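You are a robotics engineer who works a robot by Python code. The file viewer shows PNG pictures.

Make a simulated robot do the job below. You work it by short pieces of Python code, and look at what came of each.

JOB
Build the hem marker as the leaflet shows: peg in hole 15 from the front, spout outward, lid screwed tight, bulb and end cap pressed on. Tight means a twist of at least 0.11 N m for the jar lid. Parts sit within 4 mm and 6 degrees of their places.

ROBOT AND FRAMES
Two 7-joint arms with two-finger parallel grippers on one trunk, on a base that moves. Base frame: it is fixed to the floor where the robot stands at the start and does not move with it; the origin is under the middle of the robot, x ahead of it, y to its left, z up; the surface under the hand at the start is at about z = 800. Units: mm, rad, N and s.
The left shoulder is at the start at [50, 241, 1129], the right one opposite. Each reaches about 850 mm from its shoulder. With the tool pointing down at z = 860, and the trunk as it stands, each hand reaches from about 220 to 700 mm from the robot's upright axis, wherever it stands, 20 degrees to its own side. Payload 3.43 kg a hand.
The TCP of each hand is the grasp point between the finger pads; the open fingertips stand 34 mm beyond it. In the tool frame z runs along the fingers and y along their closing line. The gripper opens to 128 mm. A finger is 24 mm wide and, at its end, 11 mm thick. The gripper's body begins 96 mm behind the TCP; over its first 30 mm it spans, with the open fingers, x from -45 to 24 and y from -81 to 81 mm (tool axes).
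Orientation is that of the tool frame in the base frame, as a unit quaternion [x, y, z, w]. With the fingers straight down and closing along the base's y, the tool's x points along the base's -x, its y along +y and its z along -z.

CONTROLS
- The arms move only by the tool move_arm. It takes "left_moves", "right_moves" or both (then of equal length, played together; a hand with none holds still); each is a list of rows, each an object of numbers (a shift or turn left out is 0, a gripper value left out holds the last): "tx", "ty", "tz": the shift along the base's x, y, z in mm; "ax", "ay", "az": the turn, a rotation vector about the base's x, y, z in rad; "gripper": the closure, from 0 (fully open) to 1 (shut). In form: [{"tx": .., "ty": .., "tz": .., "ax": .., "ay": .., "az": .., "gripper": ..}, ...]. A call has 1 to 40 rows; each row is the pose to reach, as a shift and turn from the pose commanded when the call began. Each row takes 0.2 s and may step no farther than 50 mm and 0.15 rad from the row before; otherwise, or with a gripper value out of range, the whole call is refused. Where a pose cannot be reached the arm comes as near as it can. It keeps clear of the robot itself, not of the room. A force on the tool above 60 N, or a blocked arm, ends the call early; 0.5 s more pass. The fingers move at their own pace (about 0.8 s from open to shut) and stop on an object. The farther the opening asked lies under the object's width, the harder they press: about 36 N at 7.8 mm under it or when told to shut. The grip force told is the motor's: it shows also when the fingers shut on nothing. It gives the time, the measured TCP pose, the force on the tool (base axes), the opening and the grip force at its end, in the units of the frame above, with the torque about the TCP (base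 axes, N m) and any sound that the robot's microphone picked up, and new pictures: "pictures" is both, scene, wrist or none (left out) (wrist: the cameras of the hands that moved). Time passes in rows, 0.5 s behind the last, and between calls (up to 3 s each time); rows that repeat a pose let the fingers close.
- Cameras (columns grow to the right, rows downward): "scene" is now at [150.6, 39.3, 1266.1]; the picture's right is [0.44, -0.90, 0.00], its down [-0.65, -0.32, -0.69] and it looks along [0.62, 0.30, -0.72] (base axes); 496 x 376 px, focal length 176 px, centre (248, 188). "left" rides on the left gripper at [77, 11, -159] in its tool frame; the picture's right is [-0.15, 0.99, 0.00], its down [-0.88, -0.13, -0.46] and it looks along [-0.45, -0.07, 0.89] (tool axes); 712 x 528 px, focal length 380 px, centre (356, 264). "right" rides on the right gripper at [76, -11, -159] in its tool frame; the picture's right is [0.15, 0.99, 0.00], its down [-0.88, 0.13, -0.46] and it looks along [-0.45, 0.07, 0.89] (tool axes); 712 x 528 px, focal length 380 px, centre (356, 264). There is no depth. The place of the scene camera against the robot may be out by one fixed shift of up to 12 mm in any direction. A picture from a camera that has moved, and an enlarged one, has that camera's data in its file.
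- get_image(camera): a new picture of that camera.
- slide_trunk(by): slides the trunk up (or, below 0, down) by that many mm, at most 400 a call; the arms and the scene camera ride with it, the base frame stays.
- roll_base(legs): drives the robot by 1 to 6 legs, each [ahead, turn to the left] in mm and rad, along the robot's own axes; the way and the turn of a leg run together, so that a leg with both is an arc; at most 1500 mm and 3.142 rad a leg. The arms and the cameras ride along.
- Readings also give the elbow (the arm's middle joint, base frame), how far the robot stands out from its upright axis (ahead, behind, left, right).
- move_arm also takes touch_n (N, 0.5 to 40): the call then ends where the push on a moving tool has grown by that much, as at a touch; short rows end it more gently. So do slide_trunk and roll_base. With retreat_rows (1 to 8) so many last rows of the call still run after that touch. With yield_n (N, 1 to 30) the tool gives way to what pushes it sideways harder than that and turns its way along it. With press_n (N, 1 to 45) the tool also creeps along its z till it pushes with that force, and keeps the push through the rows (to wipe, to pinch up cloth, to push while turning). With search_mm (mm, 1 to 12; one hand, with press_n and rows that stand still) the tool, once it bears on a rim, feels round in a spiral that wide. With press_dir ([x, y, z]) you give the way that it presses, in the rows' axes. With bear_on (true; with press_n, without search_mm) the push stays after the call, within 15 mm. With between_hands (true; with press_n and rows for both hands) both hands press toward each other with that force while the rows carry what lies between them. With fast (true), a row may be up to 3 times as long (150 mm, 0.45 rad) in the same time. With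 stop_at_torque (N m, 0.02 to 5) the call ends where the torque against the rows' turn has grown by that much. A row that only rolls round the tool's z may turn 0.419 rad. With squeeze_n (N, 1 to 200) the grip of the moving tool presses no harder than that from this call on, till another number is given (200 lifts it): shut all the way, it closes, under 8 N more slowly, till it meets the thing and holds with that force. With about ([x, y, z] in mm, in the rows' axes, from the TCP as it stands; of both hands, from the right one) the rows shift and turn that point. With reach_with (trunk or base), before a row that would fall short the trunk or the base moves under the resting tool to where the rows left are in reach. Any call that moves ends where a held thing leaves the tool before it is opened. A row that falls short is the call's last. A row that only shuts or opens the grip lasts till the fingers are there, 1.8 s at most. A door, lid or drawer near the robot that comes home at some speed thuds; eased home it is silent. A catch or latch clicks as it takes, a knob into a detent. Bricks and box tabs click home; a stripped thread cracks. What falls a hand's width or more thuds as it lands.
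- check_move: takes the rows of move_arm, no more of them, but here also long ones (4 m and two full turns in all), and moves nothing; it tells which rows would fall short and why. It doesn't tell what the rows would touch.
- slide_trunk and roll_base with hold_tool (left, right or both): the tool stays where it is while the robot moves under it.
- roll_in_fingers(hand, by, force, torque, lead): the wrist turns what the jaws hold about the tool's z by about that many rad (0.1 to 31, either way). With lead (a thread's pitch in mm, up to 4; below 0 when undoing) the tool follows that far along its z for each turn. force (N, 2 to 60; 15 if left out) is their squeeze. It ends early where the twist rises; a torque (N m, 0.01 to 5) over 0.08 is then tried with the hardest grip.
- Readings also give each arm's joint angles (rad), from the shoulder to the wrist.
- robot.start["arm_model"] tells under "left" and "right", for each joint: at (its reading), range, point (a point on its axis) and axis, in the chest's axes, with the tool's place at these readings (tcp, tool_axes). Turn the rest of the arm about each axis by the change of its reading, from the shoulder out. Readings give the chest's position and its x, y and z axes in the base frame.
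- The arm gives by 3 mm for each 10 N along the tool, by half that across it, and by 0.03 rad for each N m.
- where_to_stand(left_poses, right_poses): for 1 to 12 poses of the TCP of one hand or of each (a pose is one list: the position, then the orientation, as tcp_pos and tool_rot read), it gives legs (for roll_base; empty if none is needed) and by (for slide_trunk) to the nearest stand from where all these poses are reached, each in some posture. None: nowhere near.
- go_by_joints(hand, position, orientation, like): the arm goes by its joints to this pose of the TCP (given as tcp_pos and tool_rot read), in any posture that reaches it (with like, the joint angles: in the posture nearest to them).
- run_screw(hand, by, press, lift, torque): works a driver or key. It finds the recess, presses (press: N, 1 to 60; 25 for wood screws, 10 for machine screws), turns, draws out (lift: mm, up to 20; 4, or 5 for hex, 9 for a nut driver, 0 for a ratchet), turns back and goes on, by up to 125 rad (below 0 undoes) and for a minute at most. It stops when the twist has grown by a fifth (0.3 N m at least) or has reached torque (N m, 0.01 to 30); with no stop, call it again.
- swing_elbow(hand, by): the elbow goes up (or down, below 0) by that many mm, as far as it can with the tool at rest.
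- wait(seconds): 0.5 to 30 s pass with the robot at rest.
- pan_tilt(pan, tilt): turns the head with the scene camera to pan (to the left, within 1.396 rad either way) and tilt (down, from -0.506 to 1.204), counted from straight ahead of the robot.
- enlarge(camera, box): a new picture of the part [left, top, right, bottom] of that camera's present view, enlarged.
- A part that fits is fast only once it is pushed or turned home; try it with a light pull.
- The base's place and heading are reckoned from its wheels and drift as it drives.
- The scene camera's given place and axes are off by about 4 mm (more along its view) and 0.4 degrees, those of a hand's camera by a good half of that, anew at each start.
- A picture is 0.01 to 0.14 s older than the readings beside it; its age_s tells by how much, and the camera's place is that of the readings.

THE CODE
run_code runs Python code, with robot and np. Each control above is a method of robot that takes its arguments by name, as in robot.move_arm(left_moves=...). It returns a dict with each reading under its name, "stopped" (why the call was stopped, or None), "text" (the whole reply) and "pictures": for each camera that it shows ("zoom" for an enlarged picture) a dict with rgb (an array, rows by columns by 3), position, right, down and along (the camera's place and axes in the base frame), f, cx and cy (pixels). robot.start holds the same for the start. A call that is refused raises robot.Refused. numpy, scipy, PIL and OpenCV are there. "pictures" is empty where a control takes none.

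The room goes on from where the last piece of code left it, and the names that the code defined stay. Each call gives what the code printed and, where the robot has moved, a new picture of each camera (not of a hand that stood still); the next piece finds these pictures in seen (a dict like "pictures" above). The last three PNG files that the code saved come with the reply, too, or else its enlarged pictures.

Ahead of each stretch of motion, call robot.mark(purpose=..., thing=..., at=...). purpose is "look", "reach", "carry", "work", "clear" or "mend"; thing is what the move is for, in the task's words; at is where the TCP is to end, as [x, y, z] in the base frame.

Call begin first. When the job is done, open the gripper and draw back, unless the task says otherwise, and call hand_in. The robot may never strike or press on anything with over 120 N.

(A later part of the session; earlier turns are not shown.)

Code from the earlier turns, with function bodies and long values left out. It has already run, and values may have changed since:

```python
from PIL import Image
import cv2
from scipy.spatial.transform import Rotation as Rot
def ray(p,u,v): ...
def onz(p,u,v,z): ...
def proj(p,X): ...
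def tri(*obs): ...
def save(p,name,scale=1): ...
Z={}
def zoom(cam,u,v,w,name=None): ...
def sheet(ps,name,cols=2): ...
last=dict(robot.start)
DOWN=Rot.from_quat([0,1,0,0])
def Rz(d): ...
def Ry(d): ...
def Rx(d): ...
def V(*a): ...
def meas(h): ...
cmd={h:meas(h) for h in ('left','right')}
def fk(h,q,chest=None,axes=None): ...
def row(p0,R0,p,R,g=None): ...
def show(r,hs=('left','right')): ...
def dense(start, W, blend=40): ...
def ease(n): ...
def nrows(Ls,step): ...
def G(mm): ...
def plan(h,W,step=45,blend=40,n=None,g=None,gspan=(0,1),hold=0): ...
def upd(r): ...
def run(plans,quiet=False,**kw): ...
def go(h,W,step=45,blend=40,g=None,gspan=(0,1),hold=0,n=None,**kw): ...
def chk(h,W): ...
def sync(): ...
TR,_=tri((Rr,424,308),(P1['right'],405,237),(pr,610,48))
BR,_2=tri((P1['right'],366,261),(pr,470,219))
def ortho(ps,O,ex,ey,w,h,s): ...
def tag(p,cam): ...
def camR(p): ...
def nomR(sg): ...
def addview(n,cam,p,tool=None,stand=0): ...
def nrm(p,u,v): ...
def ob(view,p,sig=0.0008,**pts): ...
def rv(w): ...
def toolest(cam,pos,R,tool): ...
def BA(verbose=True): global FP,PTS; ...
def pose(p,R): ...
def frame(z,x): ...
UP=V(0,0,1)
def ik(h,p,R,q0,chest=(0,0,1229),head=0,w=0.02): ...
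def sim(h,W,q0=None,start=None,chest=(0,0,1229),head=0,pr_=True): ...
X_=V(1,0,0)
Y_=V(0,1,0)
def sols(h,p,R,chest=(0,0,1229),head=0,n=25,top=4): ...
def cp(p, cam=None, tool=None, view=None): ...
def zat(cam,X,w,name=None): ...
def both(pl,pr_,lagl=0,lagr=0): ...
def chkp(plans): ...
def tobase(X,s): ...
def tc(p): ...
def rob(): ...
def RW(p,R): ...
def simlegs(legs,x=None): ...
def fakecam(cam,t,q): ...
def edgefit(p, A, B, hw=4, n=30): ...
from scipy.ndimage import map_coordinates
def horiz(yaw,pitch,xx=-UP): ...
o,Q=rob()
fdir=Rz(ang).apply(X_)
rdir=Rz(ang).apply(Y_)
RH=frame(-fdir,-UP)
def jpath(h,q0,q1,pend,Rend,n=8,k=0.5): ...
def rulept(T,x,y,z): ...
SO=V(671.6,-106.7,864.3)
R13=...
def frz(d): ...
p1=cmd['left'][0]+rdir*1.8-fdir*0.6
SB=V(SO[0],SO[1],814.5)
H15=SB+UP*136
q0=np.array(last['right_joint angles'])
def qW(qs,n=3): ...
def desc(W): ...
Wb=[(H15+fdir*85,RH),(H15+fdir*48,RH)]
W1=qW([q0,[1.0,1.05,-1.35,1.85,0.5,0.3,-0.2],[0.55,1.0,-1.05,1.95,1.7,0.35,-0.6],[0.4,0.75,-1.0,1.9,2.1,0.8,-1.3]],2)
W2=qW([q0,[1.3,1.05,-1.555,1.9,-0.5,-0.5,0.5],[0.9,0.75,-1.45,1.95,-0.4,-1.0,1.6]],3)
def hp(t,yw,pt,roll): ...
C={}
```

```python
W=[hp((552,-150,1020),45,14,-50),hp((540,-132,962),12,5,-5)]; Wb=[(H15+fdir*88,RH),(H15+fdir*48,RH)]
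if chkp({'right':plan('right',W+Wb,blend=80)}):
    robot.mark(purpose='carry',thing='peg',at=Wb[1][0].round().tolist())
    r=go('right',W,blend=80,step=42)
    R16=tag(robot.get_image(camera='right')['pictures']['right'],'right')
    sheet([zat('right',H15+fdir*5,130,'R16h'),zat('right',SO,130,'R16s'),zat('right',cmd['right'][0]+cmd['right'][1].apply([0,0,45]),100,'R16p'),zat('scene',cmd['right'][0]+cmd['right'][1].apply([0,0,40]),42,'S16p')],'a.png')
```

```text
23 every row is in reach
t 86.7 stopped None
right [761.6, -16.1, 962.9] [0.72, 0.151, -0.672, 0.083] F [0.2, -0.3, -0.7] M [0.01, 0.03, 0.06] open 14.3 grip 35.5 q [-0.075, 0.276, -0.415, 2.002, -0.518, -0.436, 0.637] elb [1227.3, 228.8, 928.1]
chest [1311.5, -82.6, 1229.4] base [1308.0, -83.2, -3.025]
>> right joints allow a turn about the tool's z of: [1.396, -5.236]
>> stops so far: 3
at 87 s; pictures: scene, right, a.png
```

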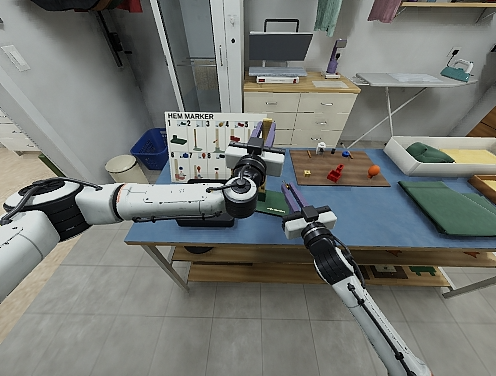

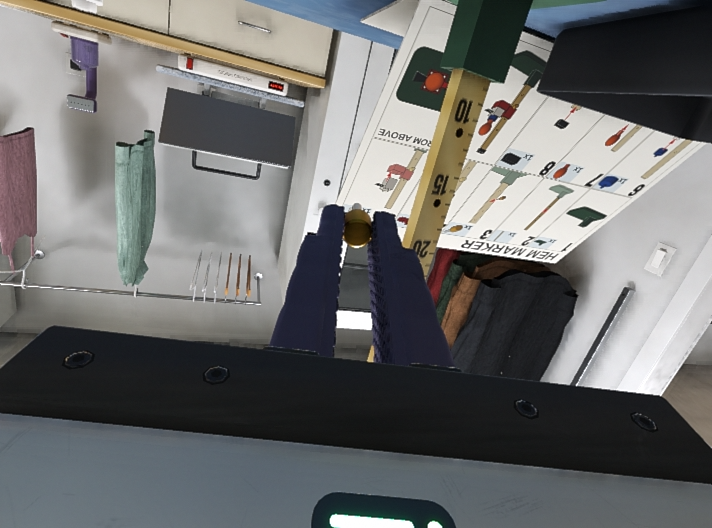

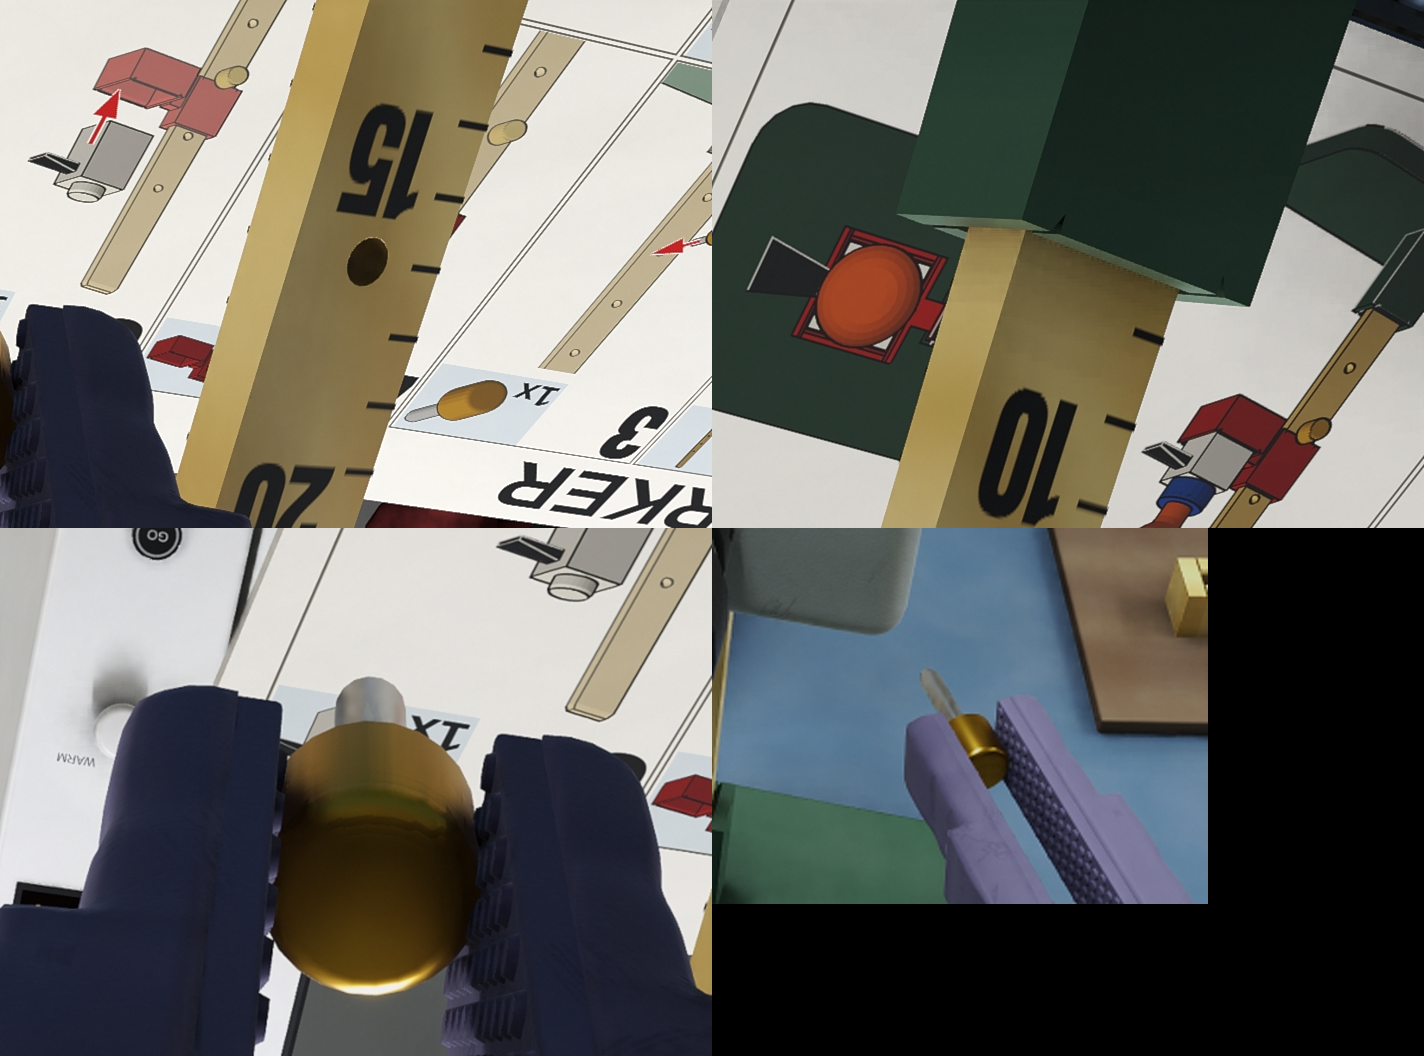

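```python
def onplane(p,u,v,P,n):
    o_,d=ray(p,u,v); return o_+d*((P-o_)@n)/(d@n)
a=cp(Z['R16h']); hh=onplane(a,367.5,262,SO+fdir*5,fdir); print('hole',hh,frz(hh-SO))
b=cp(Z['R16s']); print('k2',frz(onplane(b,310,221,SO+fdir*11.25,fdir)-SO),'k3',frz(onplane(b,538,306,SO+fdir*11.25,fdir)-SO))
p=tc(Z['R16p'])
print('knob back edge',onz(p,373,467,21.3),'knob front edge',onz(p,371,193,35.5),'pin',onz(p,370,149,60),onz(p,335,190,56),onz(p,406,190,56))
tR=cp(Z['R16p'])['T']; s_=cp(Z['S16p'])
for z in (20.3,36.3,65): print(z,proj(s_,rulept(tR,0,0,z)))
print('fingertip',proj(s_,rulept(tR,-11.75,-8,34)),proj(s_,rulept(tR,-11.75,8,34)))
tg=hh+fdir*(65+14)
robot.mark(purpose='carry',thing='peg',at=(hh+fdir*43).round().tolist())
r=go('right',[(tg,RH)],step=36)
R17=tag(robot.get_image(camera='right')['pictures']['right'],'right')
sheet([zat('right',hh,100,'R17h'),zat('right',SO+UP*20,160,'R17s'),zat('scene',hh,60,'S17h')],'a.png')
```

```text
hole [ 676.351 -108.827  949.997] [ 5.   -1.45 85.7 ]
k2 [11.25 18.26 -0.35] k3 [ 11.25 -20.13  -0.56]
knob back edge [-4.902  1.176 21.3  ] knob front edge [10.851 -1.294 35.5  ] pin [ 6.384 -0.656 60.   ] [ 3.771 -3.19  56.   ] [ 4.629  2.598 56.   ]
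20.3 [268.845 239.629]
36.3 [247.62  203.116]
65 [211.638 141.217]
fingertip [280.113 170.492] [224.898 182.538]
t 89.7 stopped None
right [754.4, -119.0, 949.8] [-0.704, 0.051, 0.706, 0.052] F [-0.3, -0.4, -0.1] M [-0.02, -0.01, -0.03] open 14.3 grip 36.0 q [0.267, -0.072, -0.906, 1.454, -1.363, -1.18, 1.457] elb [1143.4, 99.6, 939.3]
chest [1311.4, -82.7, 1230.0] base [1308.0, -83.2, -3.025]
>> right joints allow a turn about the tool's z of: [0.175, -5.585]
>> stops so far: 3
at 90 s; pictures: scene, right, a.png
```

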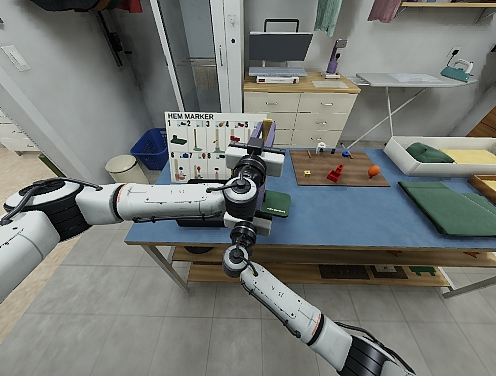

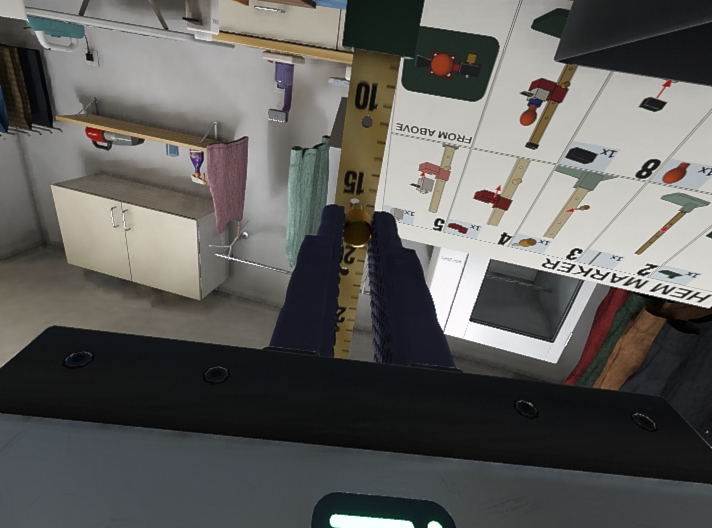

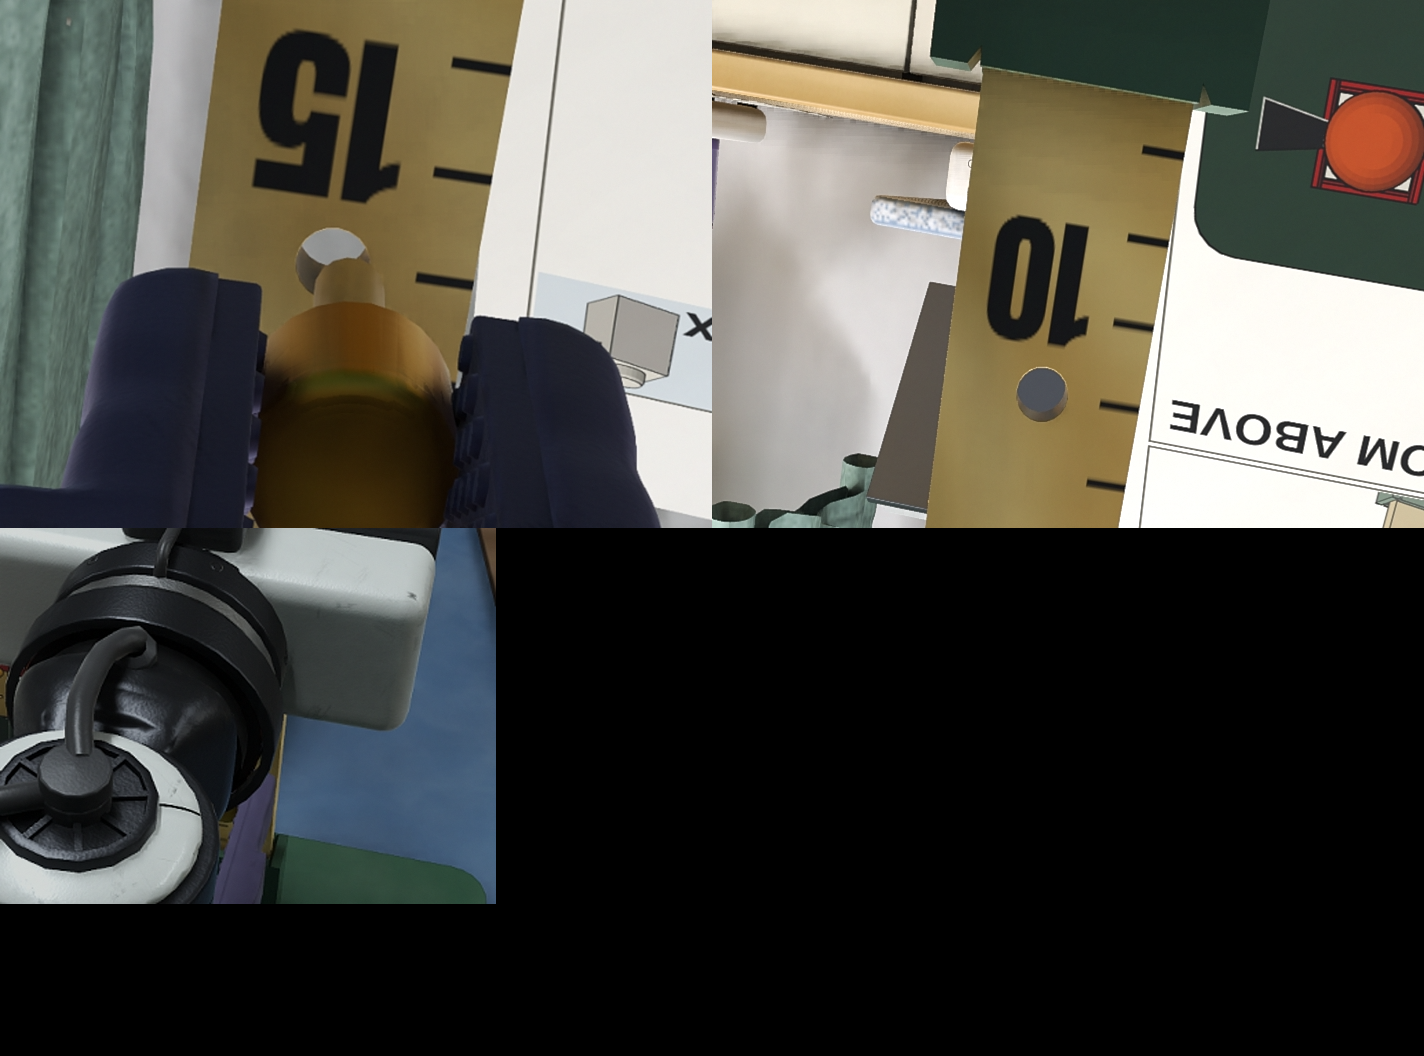

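```python
p=tc(Z['R17h']); p2=tc(Z['R17s'])
for z in (77,79,81):
    h15t=onz(p,332.5,262,z); h10t=onz(p2,330,394,z)
    print(z,'h15',h15t,'h10',h10t,'dist',np.linalg.norm(h15t-h10t),'width',np.linalg.norm(onz(p2,271,67,z)-onz(p2,482,105,z)),'edges',onz(p,192,240,z)[1],onz(p,478,280,z)[1])
a17=cp(Z['R17h']); X,e=tri((a17,332.5,262),(cp(Z['R16h']),367.5,262)); T=a17['T']; print(X,e,T[1].T@(X-T[0]), 'plane',(T[0]-SO)@fdir-5)
s13=cp(Z['S13h']); T13=cp(R13)['T']
for z in (36.3,60,65): print(z,proj(s13,rulept(T13,3,-0.3,z)),proj(cp(Z['S16p']),rulept(tR,3,-0.3,z)))
print([proj(s13,rulept(T13,x,y,34)).round() for x in (-11.75,11.75) for y in (-8,8)])
sheet([Z['S13h']],'a.png'); Image.open('a.png').crop((260,150,440,280)).resize((1080,780),Image.LANCZOS).save('a.png')
Image.fromarray(Z['S16p']['rgb'].astype(np.uint8)).crop((180,120,360,280)).resize((1080,960),Image.LANCZOS).save('b.png')
```

```text
77 h15 [ 0.498 -1.236 77.   ] h10 [50.177 -1.188 77.   ] dist 49.678813442348954 width 26.062011195679702 edges -14.12509259095302 12.14046224039627
79 h15 [-0.144 -1.149 79.   ] h10 [49.958 -1.1   79.   ] dist 50.102554423448176 width 26.284310027480352 edges -14.148006716095011 12.34158309520136
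81 h15 [-0.787 -1.062 81.   ] h10 [49.74  -1.013 81.   ] dist 50.526295404547426 width 26.506608859281002 edges -14.170920841237004 12.542703950006457
[ 679.  -107.   949.4] [0.0, 0.0] [ 0.614 -1.266 76.485] plane 78.84984501018627
36.3 [328.406 213.547] [248.165 210.86 ]
60 [289.185 216.242] [218.353 159.376]
65 [281.116 216.796] [212.284 148.896]
[array([325., 224.]), array([332., 242.]), array([331., 193.]), array([338., 211.])]
at 90 s; pictures: a.png, b.png
```

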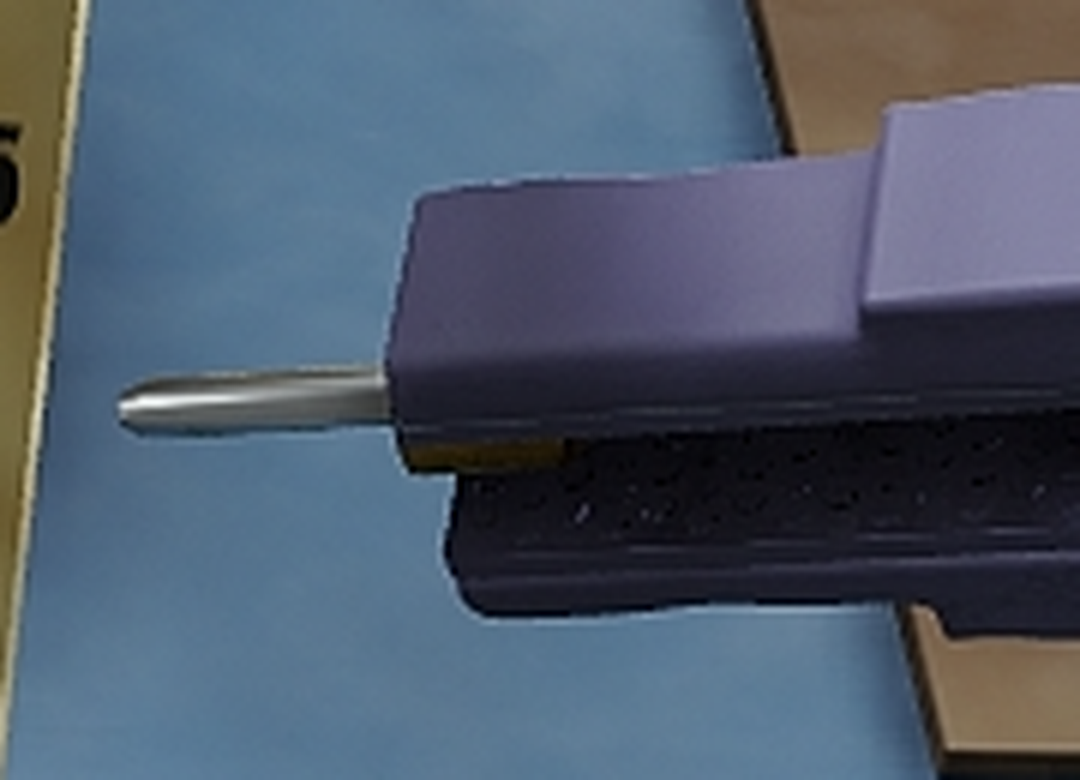

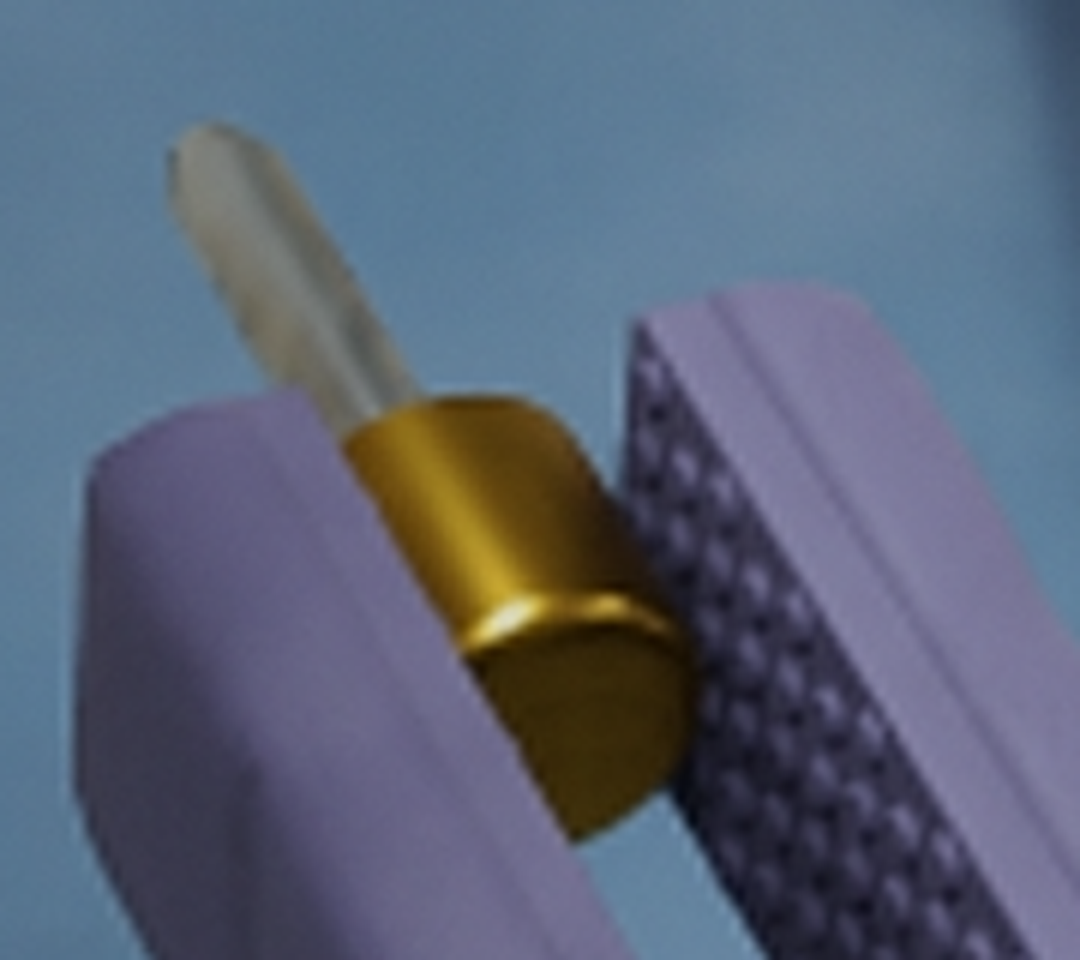

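```python
p1=cmd['right'][0]+RH.apply([-2.7,-0.9,0]); P17=meas('right')[0]
robot.mark(purpose='work',thing='peg',at=(p1-fdir*35).round().tolist())
pl=[(p1-fdir*d,RH,None) for d in (3,8,12,15,18,22,26,30,33,35)]
r=run({'right':pl},touch_n=7); print(frz(meas('right')[0]-P17),'left',r['left_ft_force'],r['left_moment'],r['left_tcp_pos'])
sheet([zat('right',hh+fdir*5,130,'R18h'),zat('right',SO+UP*30,200,'R18s')],'a.png')
```

```text
t 92.0 stopped None
right [721.1, -113.0, 952.1] [-0.705, 0.051, 0.706, 0.051] F [-0.3, 0.3, -0.9] M [0.0, 0.02, -0.03] open 14.3 grip 35.6 q [0.332, -0.075, -0.86, 1.388, -1.326, -1.127, 1.47] elb [1124.0, 102.8, 945.8]
chest [1311.4, -82.6, 1230.0] base [1308.0, -83.2, -3.025]
>> right joints allow a turn about the tool's z of: [1.047, -5.411]
>> stops so far: 3
[-33.81   1.34   2.3 ] left [-0.1, 0.5, 21.1] [0.13, 0.47, -0.01] [704.6, -112.4, 1132.1]
at 92 s; pictures: scene, right, a.png
```

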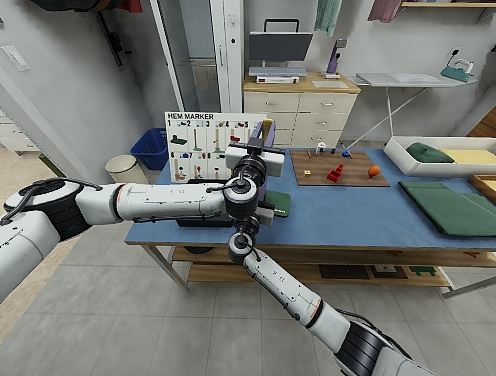

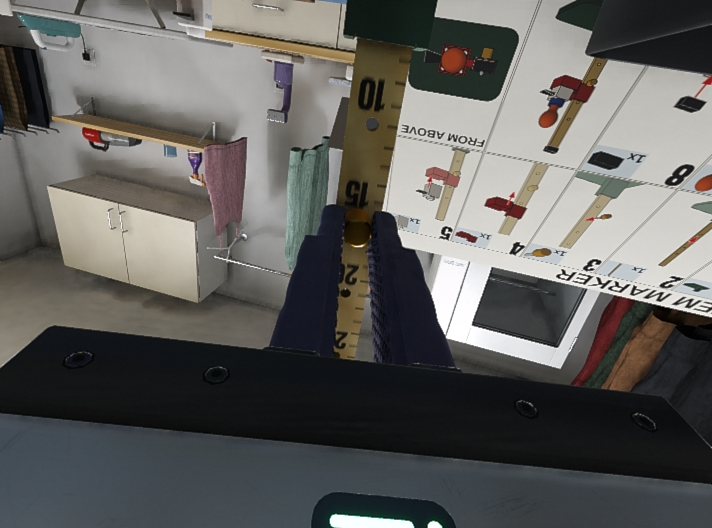

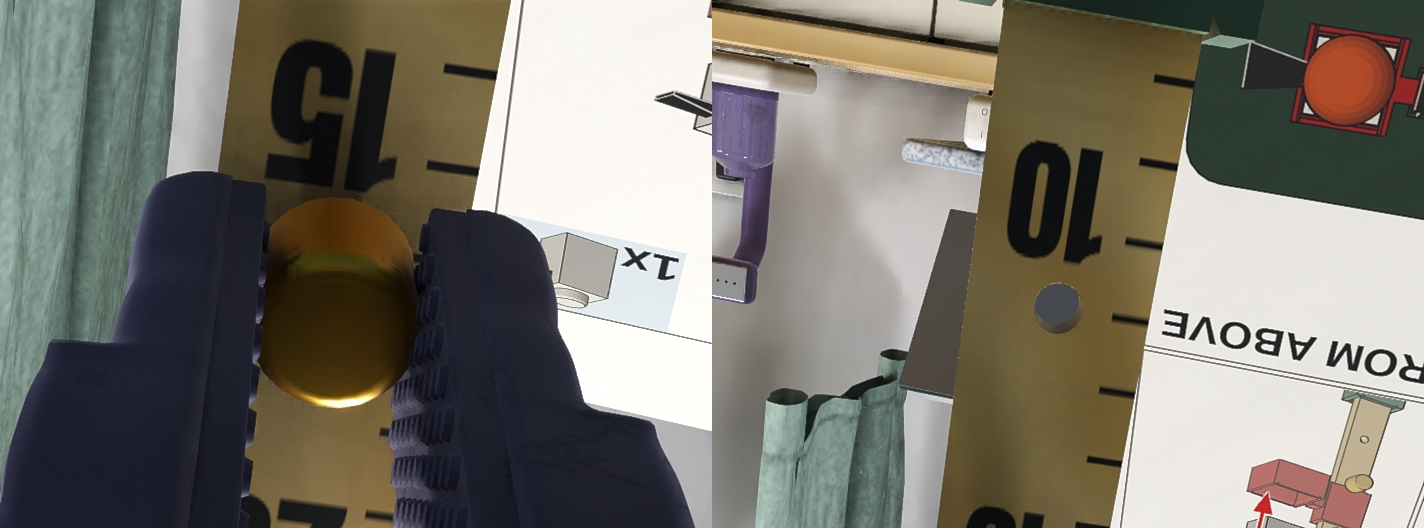

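```python
p=tc(Z['R18s']); pr18=Z['R18s']
e1=edgefit(pr18,(289,20),(234,515),hw=6); e2=edgefit(pr18,(487,50),(412,515),hw=6)
p17=tc(Z['R17s']); f1=edgefit(Z['R17s'],(270,80),(216,515),hw=6); f2=edgefit(Z['R17s'],(479,120),(410,515),hw=6)
def width(p,e1,e2,z):
    A,B=onz(p,*e1[0],z),onz(p,*e1[1],z); t=(B-A)/np.linalg.norm(B-A)
    return np.mean([np.linalg.norm(np.cross(onz(p,*e,z)-A,t)) for e in e2])
print('before',width(p17,f1,f2,78.3))
for z in (42,43,44,45,46): print(z,width(p,e1,e2,z),onz(p,346,307,z))
q=tag(zoom('right',346,300,80,'R18u'),'right'); save(q,'a.png')
```

```text
before 26.09339523483778
42 26.049424713008786 [53.318 -0.073 42.   ]
43 26.180013151435197 [53.205 -0.016 43.   ]
44 26.310601589861612 [53.092  0.041 44.   ]
45 26.44119002828802 [52.98   0.098 45.   ]
46 26.57177846671444 [52.867  0.155 46.   ]
at 92 s; pictures: a.png
```

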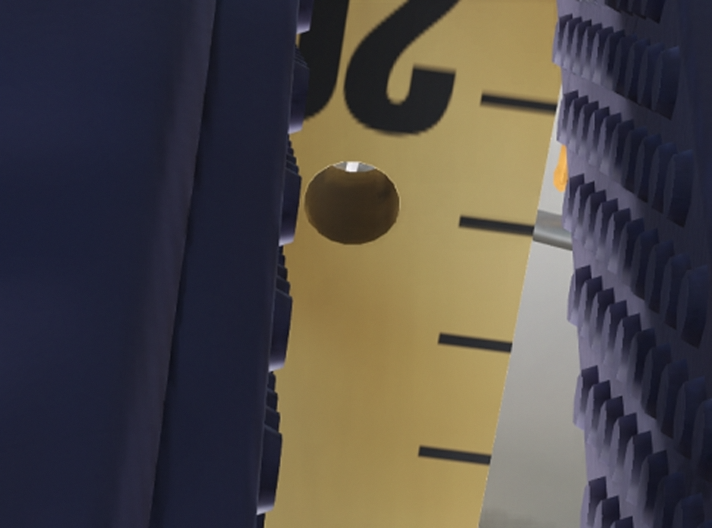

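```python
q=tc(Z['R18u'])
for z in (42,43,44,45): print(z,onz(q,352.5,202,z),np.linalg.norm(onz(q,352.5,202,z)-onz(p,346,307,z)))
zz=cp(tag(zoom('right',464,62,130),'right'))
TRb,BRb=tobase(TR+V(0.7,0,-1),3),tobase(BR+V(0.7,0,-1),3); ey3=(BRb-TRb)/np.linalg.norm(BRb-TRb); ex3=Rz(3.2).apply(Y_)
im=ortho([zz],TRb-ex3*100+ey3*195,ex3,ey3,90,80,14); Image.fromarray(im).save('a.png')
```

```text
42 [-45.561   0.024  42.   ] 98.87922174591483
43 [-46.17    0.081  43.   ] 99.37491342827933
44 [-46.778   0.138  44.   ] 99.87060511064381
45 [-47.387   0.196  45.   ] 100.36629679300829
at 92 s; pictures: a.png
```

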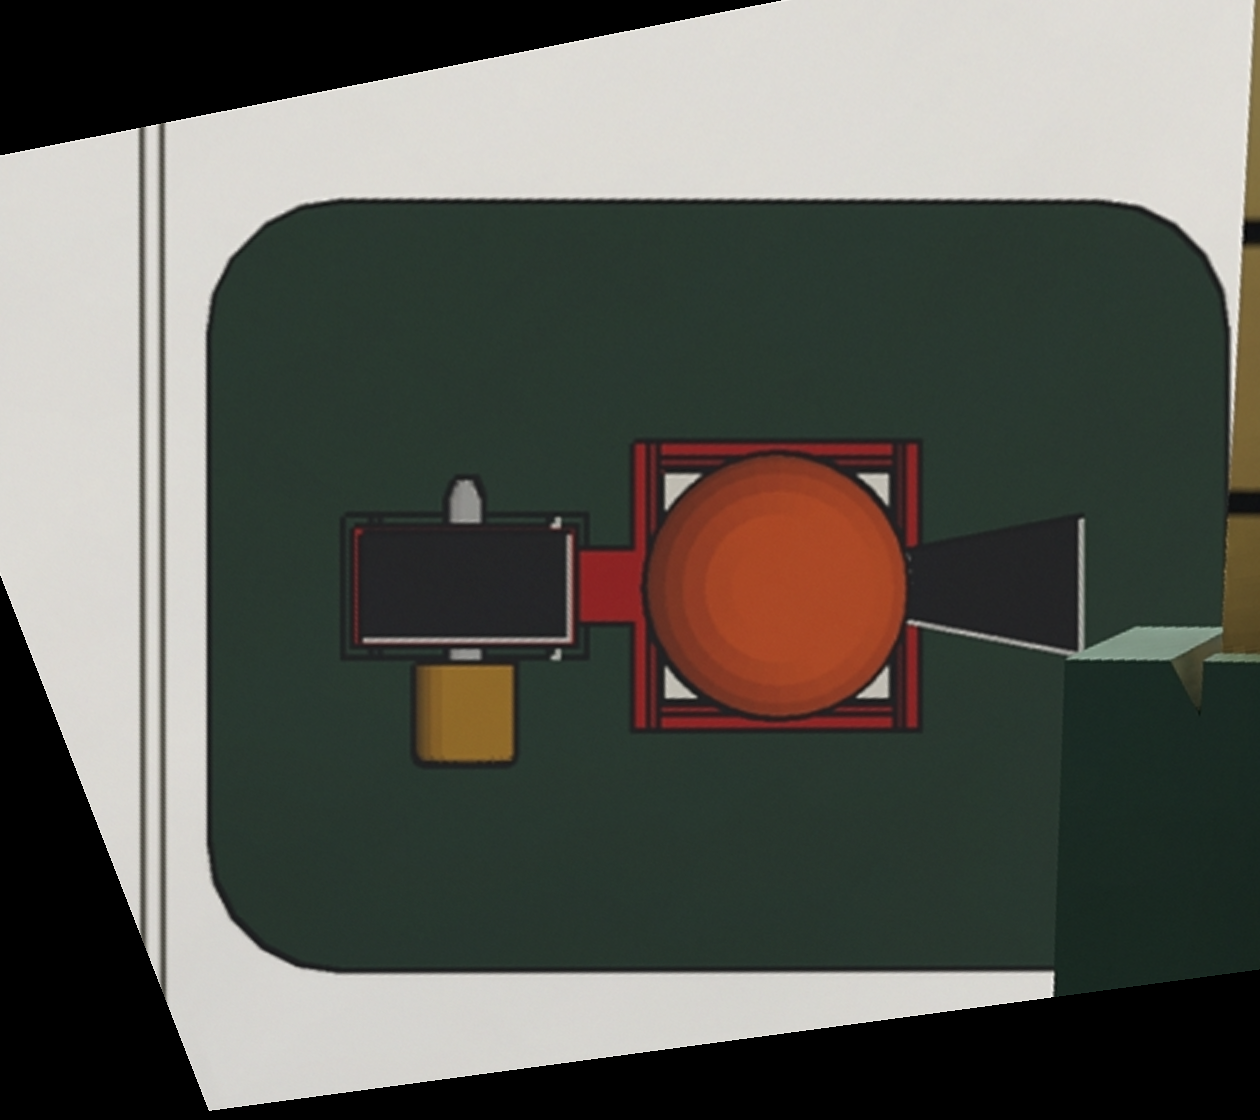

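```python
p1=cmd['right'][0].copy(); P18=meas('right')[0]; PEG0=p1.copy()
robot.mark(purpose='work',thing='peg',at=(p1-fdir*3).round().tolist())
r=run({'right':[(p1-fdir*d,RH,None) for d in (1.5,3,3,3)]},touch_n=9); print(frz(meas('right')[0]-P18),'left',r['left_ft_force'],r['left_moment'],r['left_tcp_pos'])
def circ(p,c,rad,hw=6,n=48,arc=(0,360)):
    im=cv2.GaussianBlur(np.asarray(p['rgb']).astype(np.float32),(0,0),0.8); out=[]; ss=np.arange(-hw,hw+.01,0.1); rad=np.broadcast_to(rad,2)
    for a in np.radians(np.linspace(*arc,n,endpoint=False)):
        d=V(np.cos(a),np.sin(a)); P=V(*c)+rad*d+ss[:,None]*d
        v=np.stack([map_coordinates(im[...,k],[P[:,1]-.5,P[:,0]-.5],order=1,mode='nearest') for k in range(3)],1)
        g=np.linalg.norm(v[10:]-v[:-10],axis=1); out.append(P[5+g.argmax()])
    e=cv2.fitEllipse(np.array(out,np.float32)); return V(*e[0]),e[1]
q=tag(zoom('right',346,300,80,'R19u'),'right'); sheet([q,zat('right',hh+fdir*5,130,'R19h')],'a.png')
print(circ(Z['R18u'],(352.5,202),(47,42)),circ(q,(352.5,228),(47,42),hw=14))
```

```text
t 93.0 stopped None
right [717.8, -113.4, 952.4] [-0.704, 0.05, 0.707, 0.051] F [0.7, -0.3, -0.3] M [0.0, -0.03, 0.0] open 14.3 grip 36.1 q [0.34, -0.075, -0.857, 1.377, -1.323, -1.122, 1.477] elb [1120.8, 99.6, 942.7]
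chest [1311.5, -82.6, 1230.0] base [1308.0, -83.2, -3.025]
>> right joints allow a turn about the tool's z of: [1.222, -5.411]
>> stops so far: 3
[-3.21 -0.85  0.3 ] left [0.9, -0.7, 20.8] [0.18, 0.44, -0.04] [704.6, -112.3, 1132.1]
(array([351.43 , 203.689]), (81.9356689453125, 96.21831512451172)) (array([348.957, 234.202]), (79.90786743164062, 102.49935913085938))
at 93 s; pictures: scene, right, a.png
```

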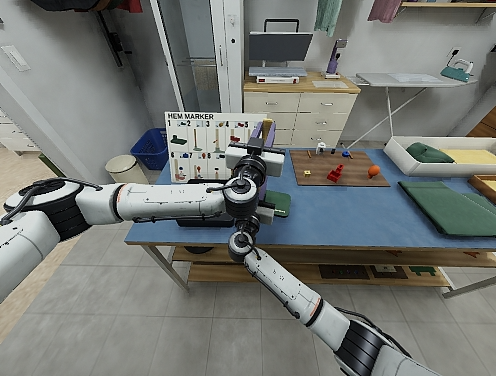

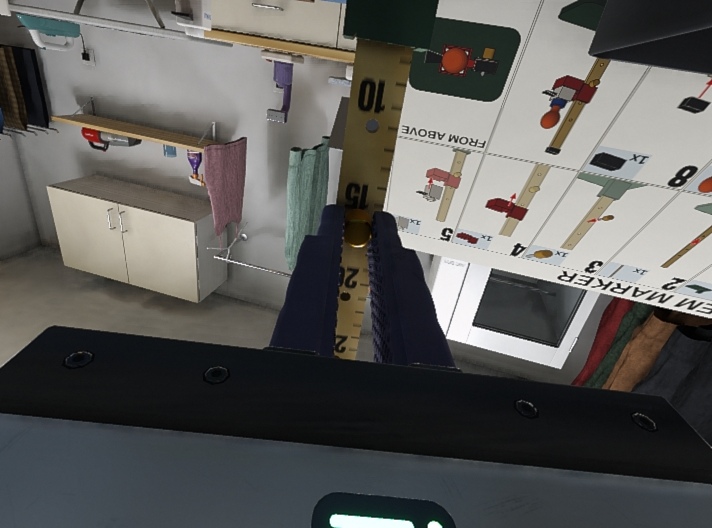

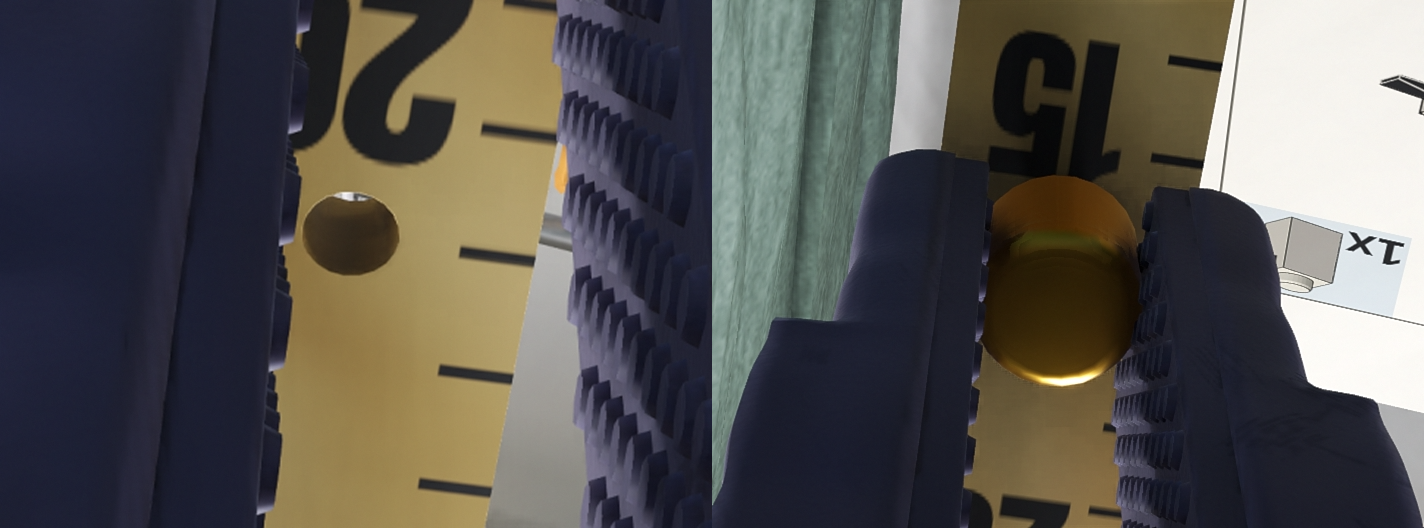

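```python
robot.mark(purpose='work',thing='peg',at=PEG0.round().tolist())
r=run({'right':[(PEG0+fdir*0.2,RH,None)]}); print(frz(meas('right')[0]-P18))
q=tag(zoom('right',346,300,80,'R20u'),'right'); q2=tag(zoom('right',372,125,80,'R20d'),'right'); sheet([q,q2],'a.png')
c20=circ(q,(352,208),(47,42),hw=14); c10=circ(q2,(356,264),(58,62),hw=14); print(c20,c10)
for z in (42,43,44,45): print(z,np.linalg.norm(onz(tc(q),*c20[0],z)-onz(tc(q2),*c10[0],z)))
```

```text
t 93.6 stopped None
right [721.2, -114.2, 953.7] [-0.704, 0.05, 0.706, 0.051] F [-0.5, 0.2, 1.0] M [0.03, -0.02, -0.02] open 14.3 grip 36.0 q [0.333, -0.075, -0.86, 1.386, -1.326, -1.127, 1.47] elb [1120.0, 100.9, 947.4]
chest [1311.5, -82.6, 1230.0] base [1308.0, -83.2, -3.025]
>> right joints allow a turn about the tool's z of: [1.047, -5.411]
>> stops so far: 3
[ 0.27 -1.17  1.6 ]
(array([344.416, 205.454]), (79.48530578613281, 98.5847396850586)) (array([351.048, 262.789]), (115.65377044677734, 126.26778411865234))
42 98.8270948921363
43 99.32252525723524
44 99.81795562233415
45 100.31338598743308
at 94 s; pictures: scene, right, a.png
```

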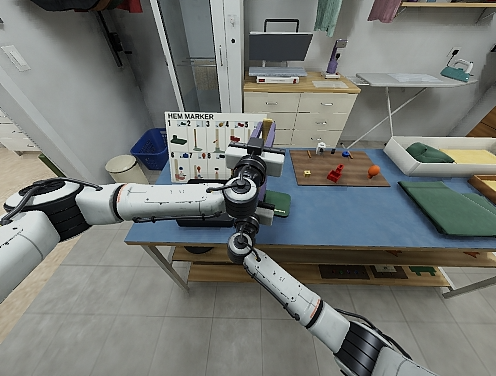

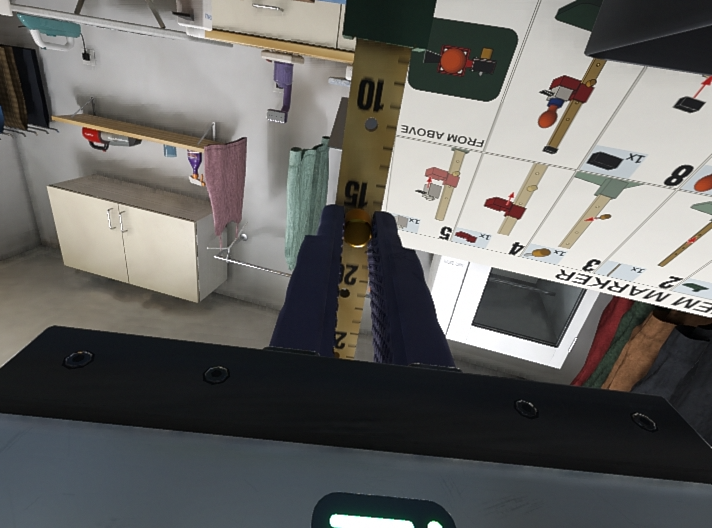

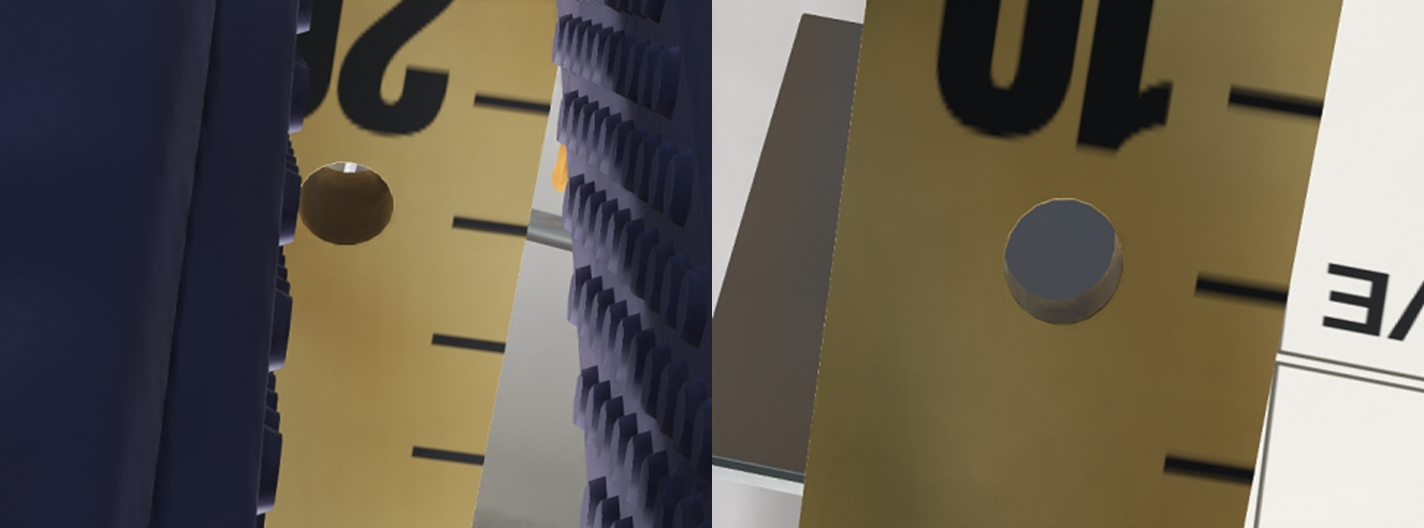

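```python
p1=cmd['right'][0].copy()
W=[(p1+fdir*45,RH),RW(V(520,-170,975),horiz(-12,15))]
W2=[RW(V(420,-330,1120),horiz(-50,62))]
pl=[(p1,RH,G(40))]+plan('right',W,step=36,blend=25)
if chkp({'right':plan('right',W+W2)}):
    robot.mark(purpose='clear',thing='peg',at=W[-1][0].round().tolist())
    r=run({'right':pl})
    R21=tag(robot.get_image(camera='right')['pictures']['right'],'right')
    sheet([zat('right',hh+fdir*5,110,'R21h'),zat('scene',hh,60,'S21h')],'a.png')
    sheet([zat('scene',tobase(V(*x),3),42,n_) for x,n_ in (((375,303,840),'S21jar'),((365,415,815),'S21lid'),((545,340,830),'S21car'),((545,505,840),'S21bulb'))],'b.png')
```

```text
14 every row is in reach
t 96.3 stopped None
right [777.5, 27.0, 974.7] [0.793, -0.036, -0.608, -0.025] F [-0.1, 0.7, 0.5] M [0.03, 0.02, -0.01] open 40.4 grip 0.0 q [0.075, 0.284, -0.646, 2.117, -0.756, -1.175, 0.97] elb [1183.8, 221.4, 931.1]
chest [1311.5, -82.6, 1229.4] base [1308.0, -83.2, -3.025]
>> right joints allow a turn about the tool's z of: [0.873, -5.585]
>> stops so far: 3
at 96 s; pictures: scene, right, a.png, b.png
```

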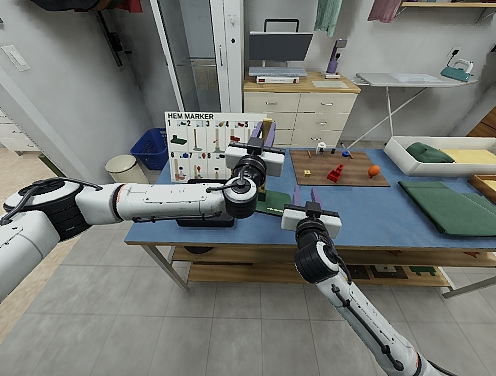

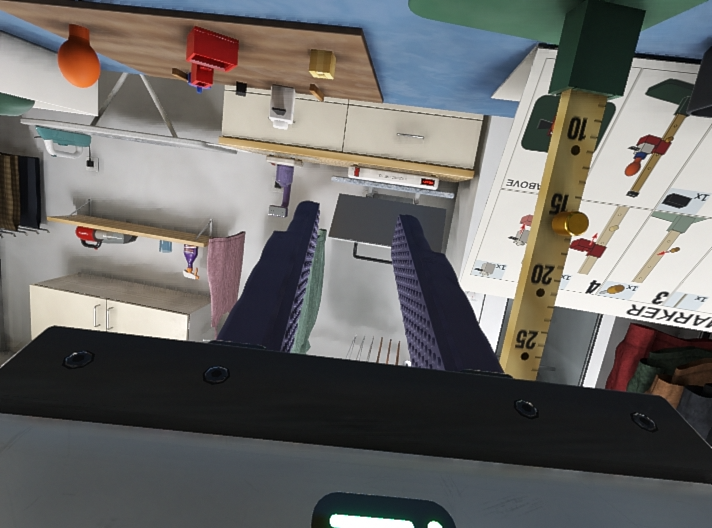

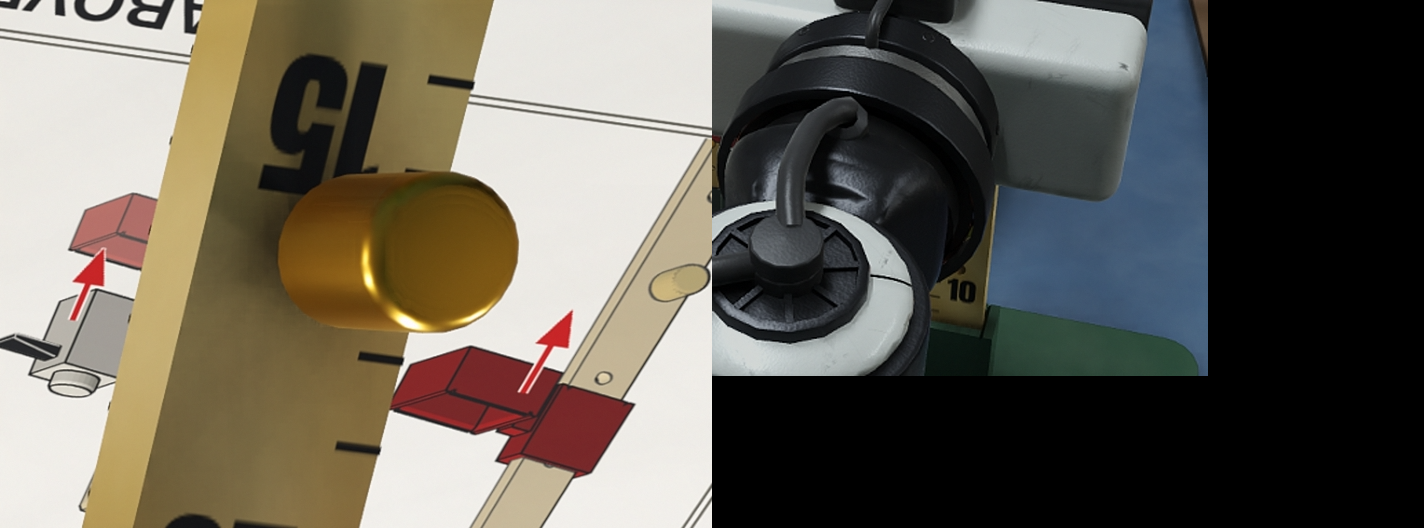

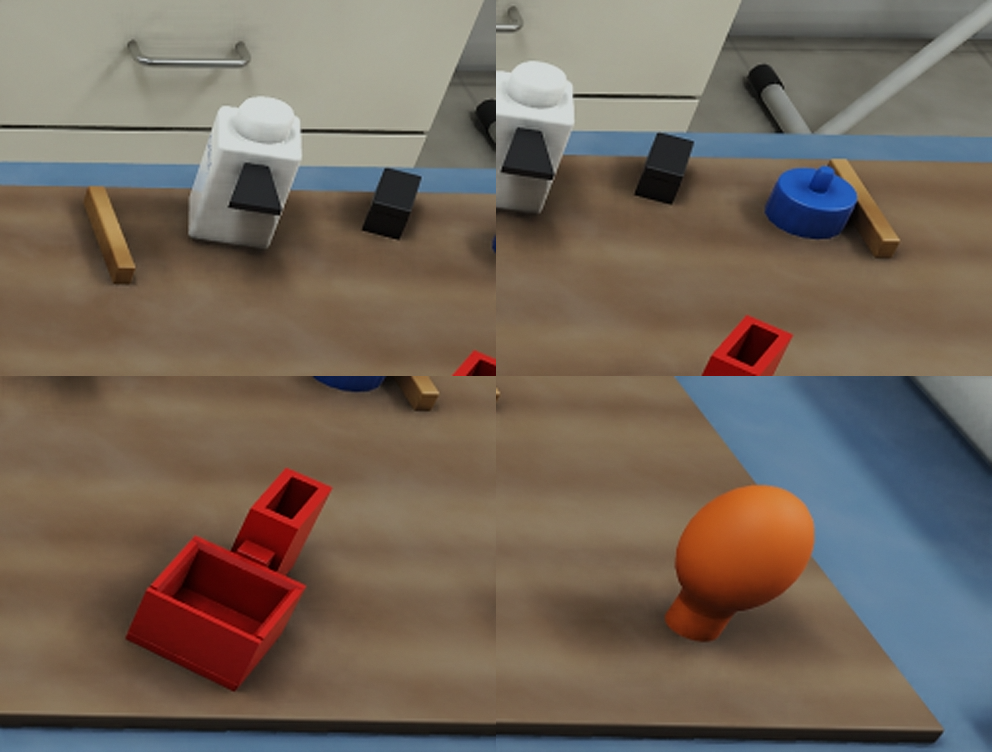

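```python
a=cp(Z['R21h']); c21=cp(R21)
h10=onplane(c21,575.5,150,SO+fdir*5,fdir); h20=onplane(c21,540.5,293,SO+fdir*5,fdir); hm=(h10+h20)/2; print(frz(h10-SO),frz(h20-SO))
print('knob back',frz(onplane(a,448,247,hm,rdir)-hm))
sheet([tag(zoom('right',272,103,100,'R21jar'),'right'),tag(zoom('right',208,62,104,'R21car'),'right'),tag(zoom('right',80,56,104,'R21bulb'),'right'),Z['L1lid']],'a.png')
```

```text
[ 5.    0.33 35.15] [  5.    -0.11 135.99]
knob back [20.94 -0.   -3.38]
at 96 s; pictures: a.png
```

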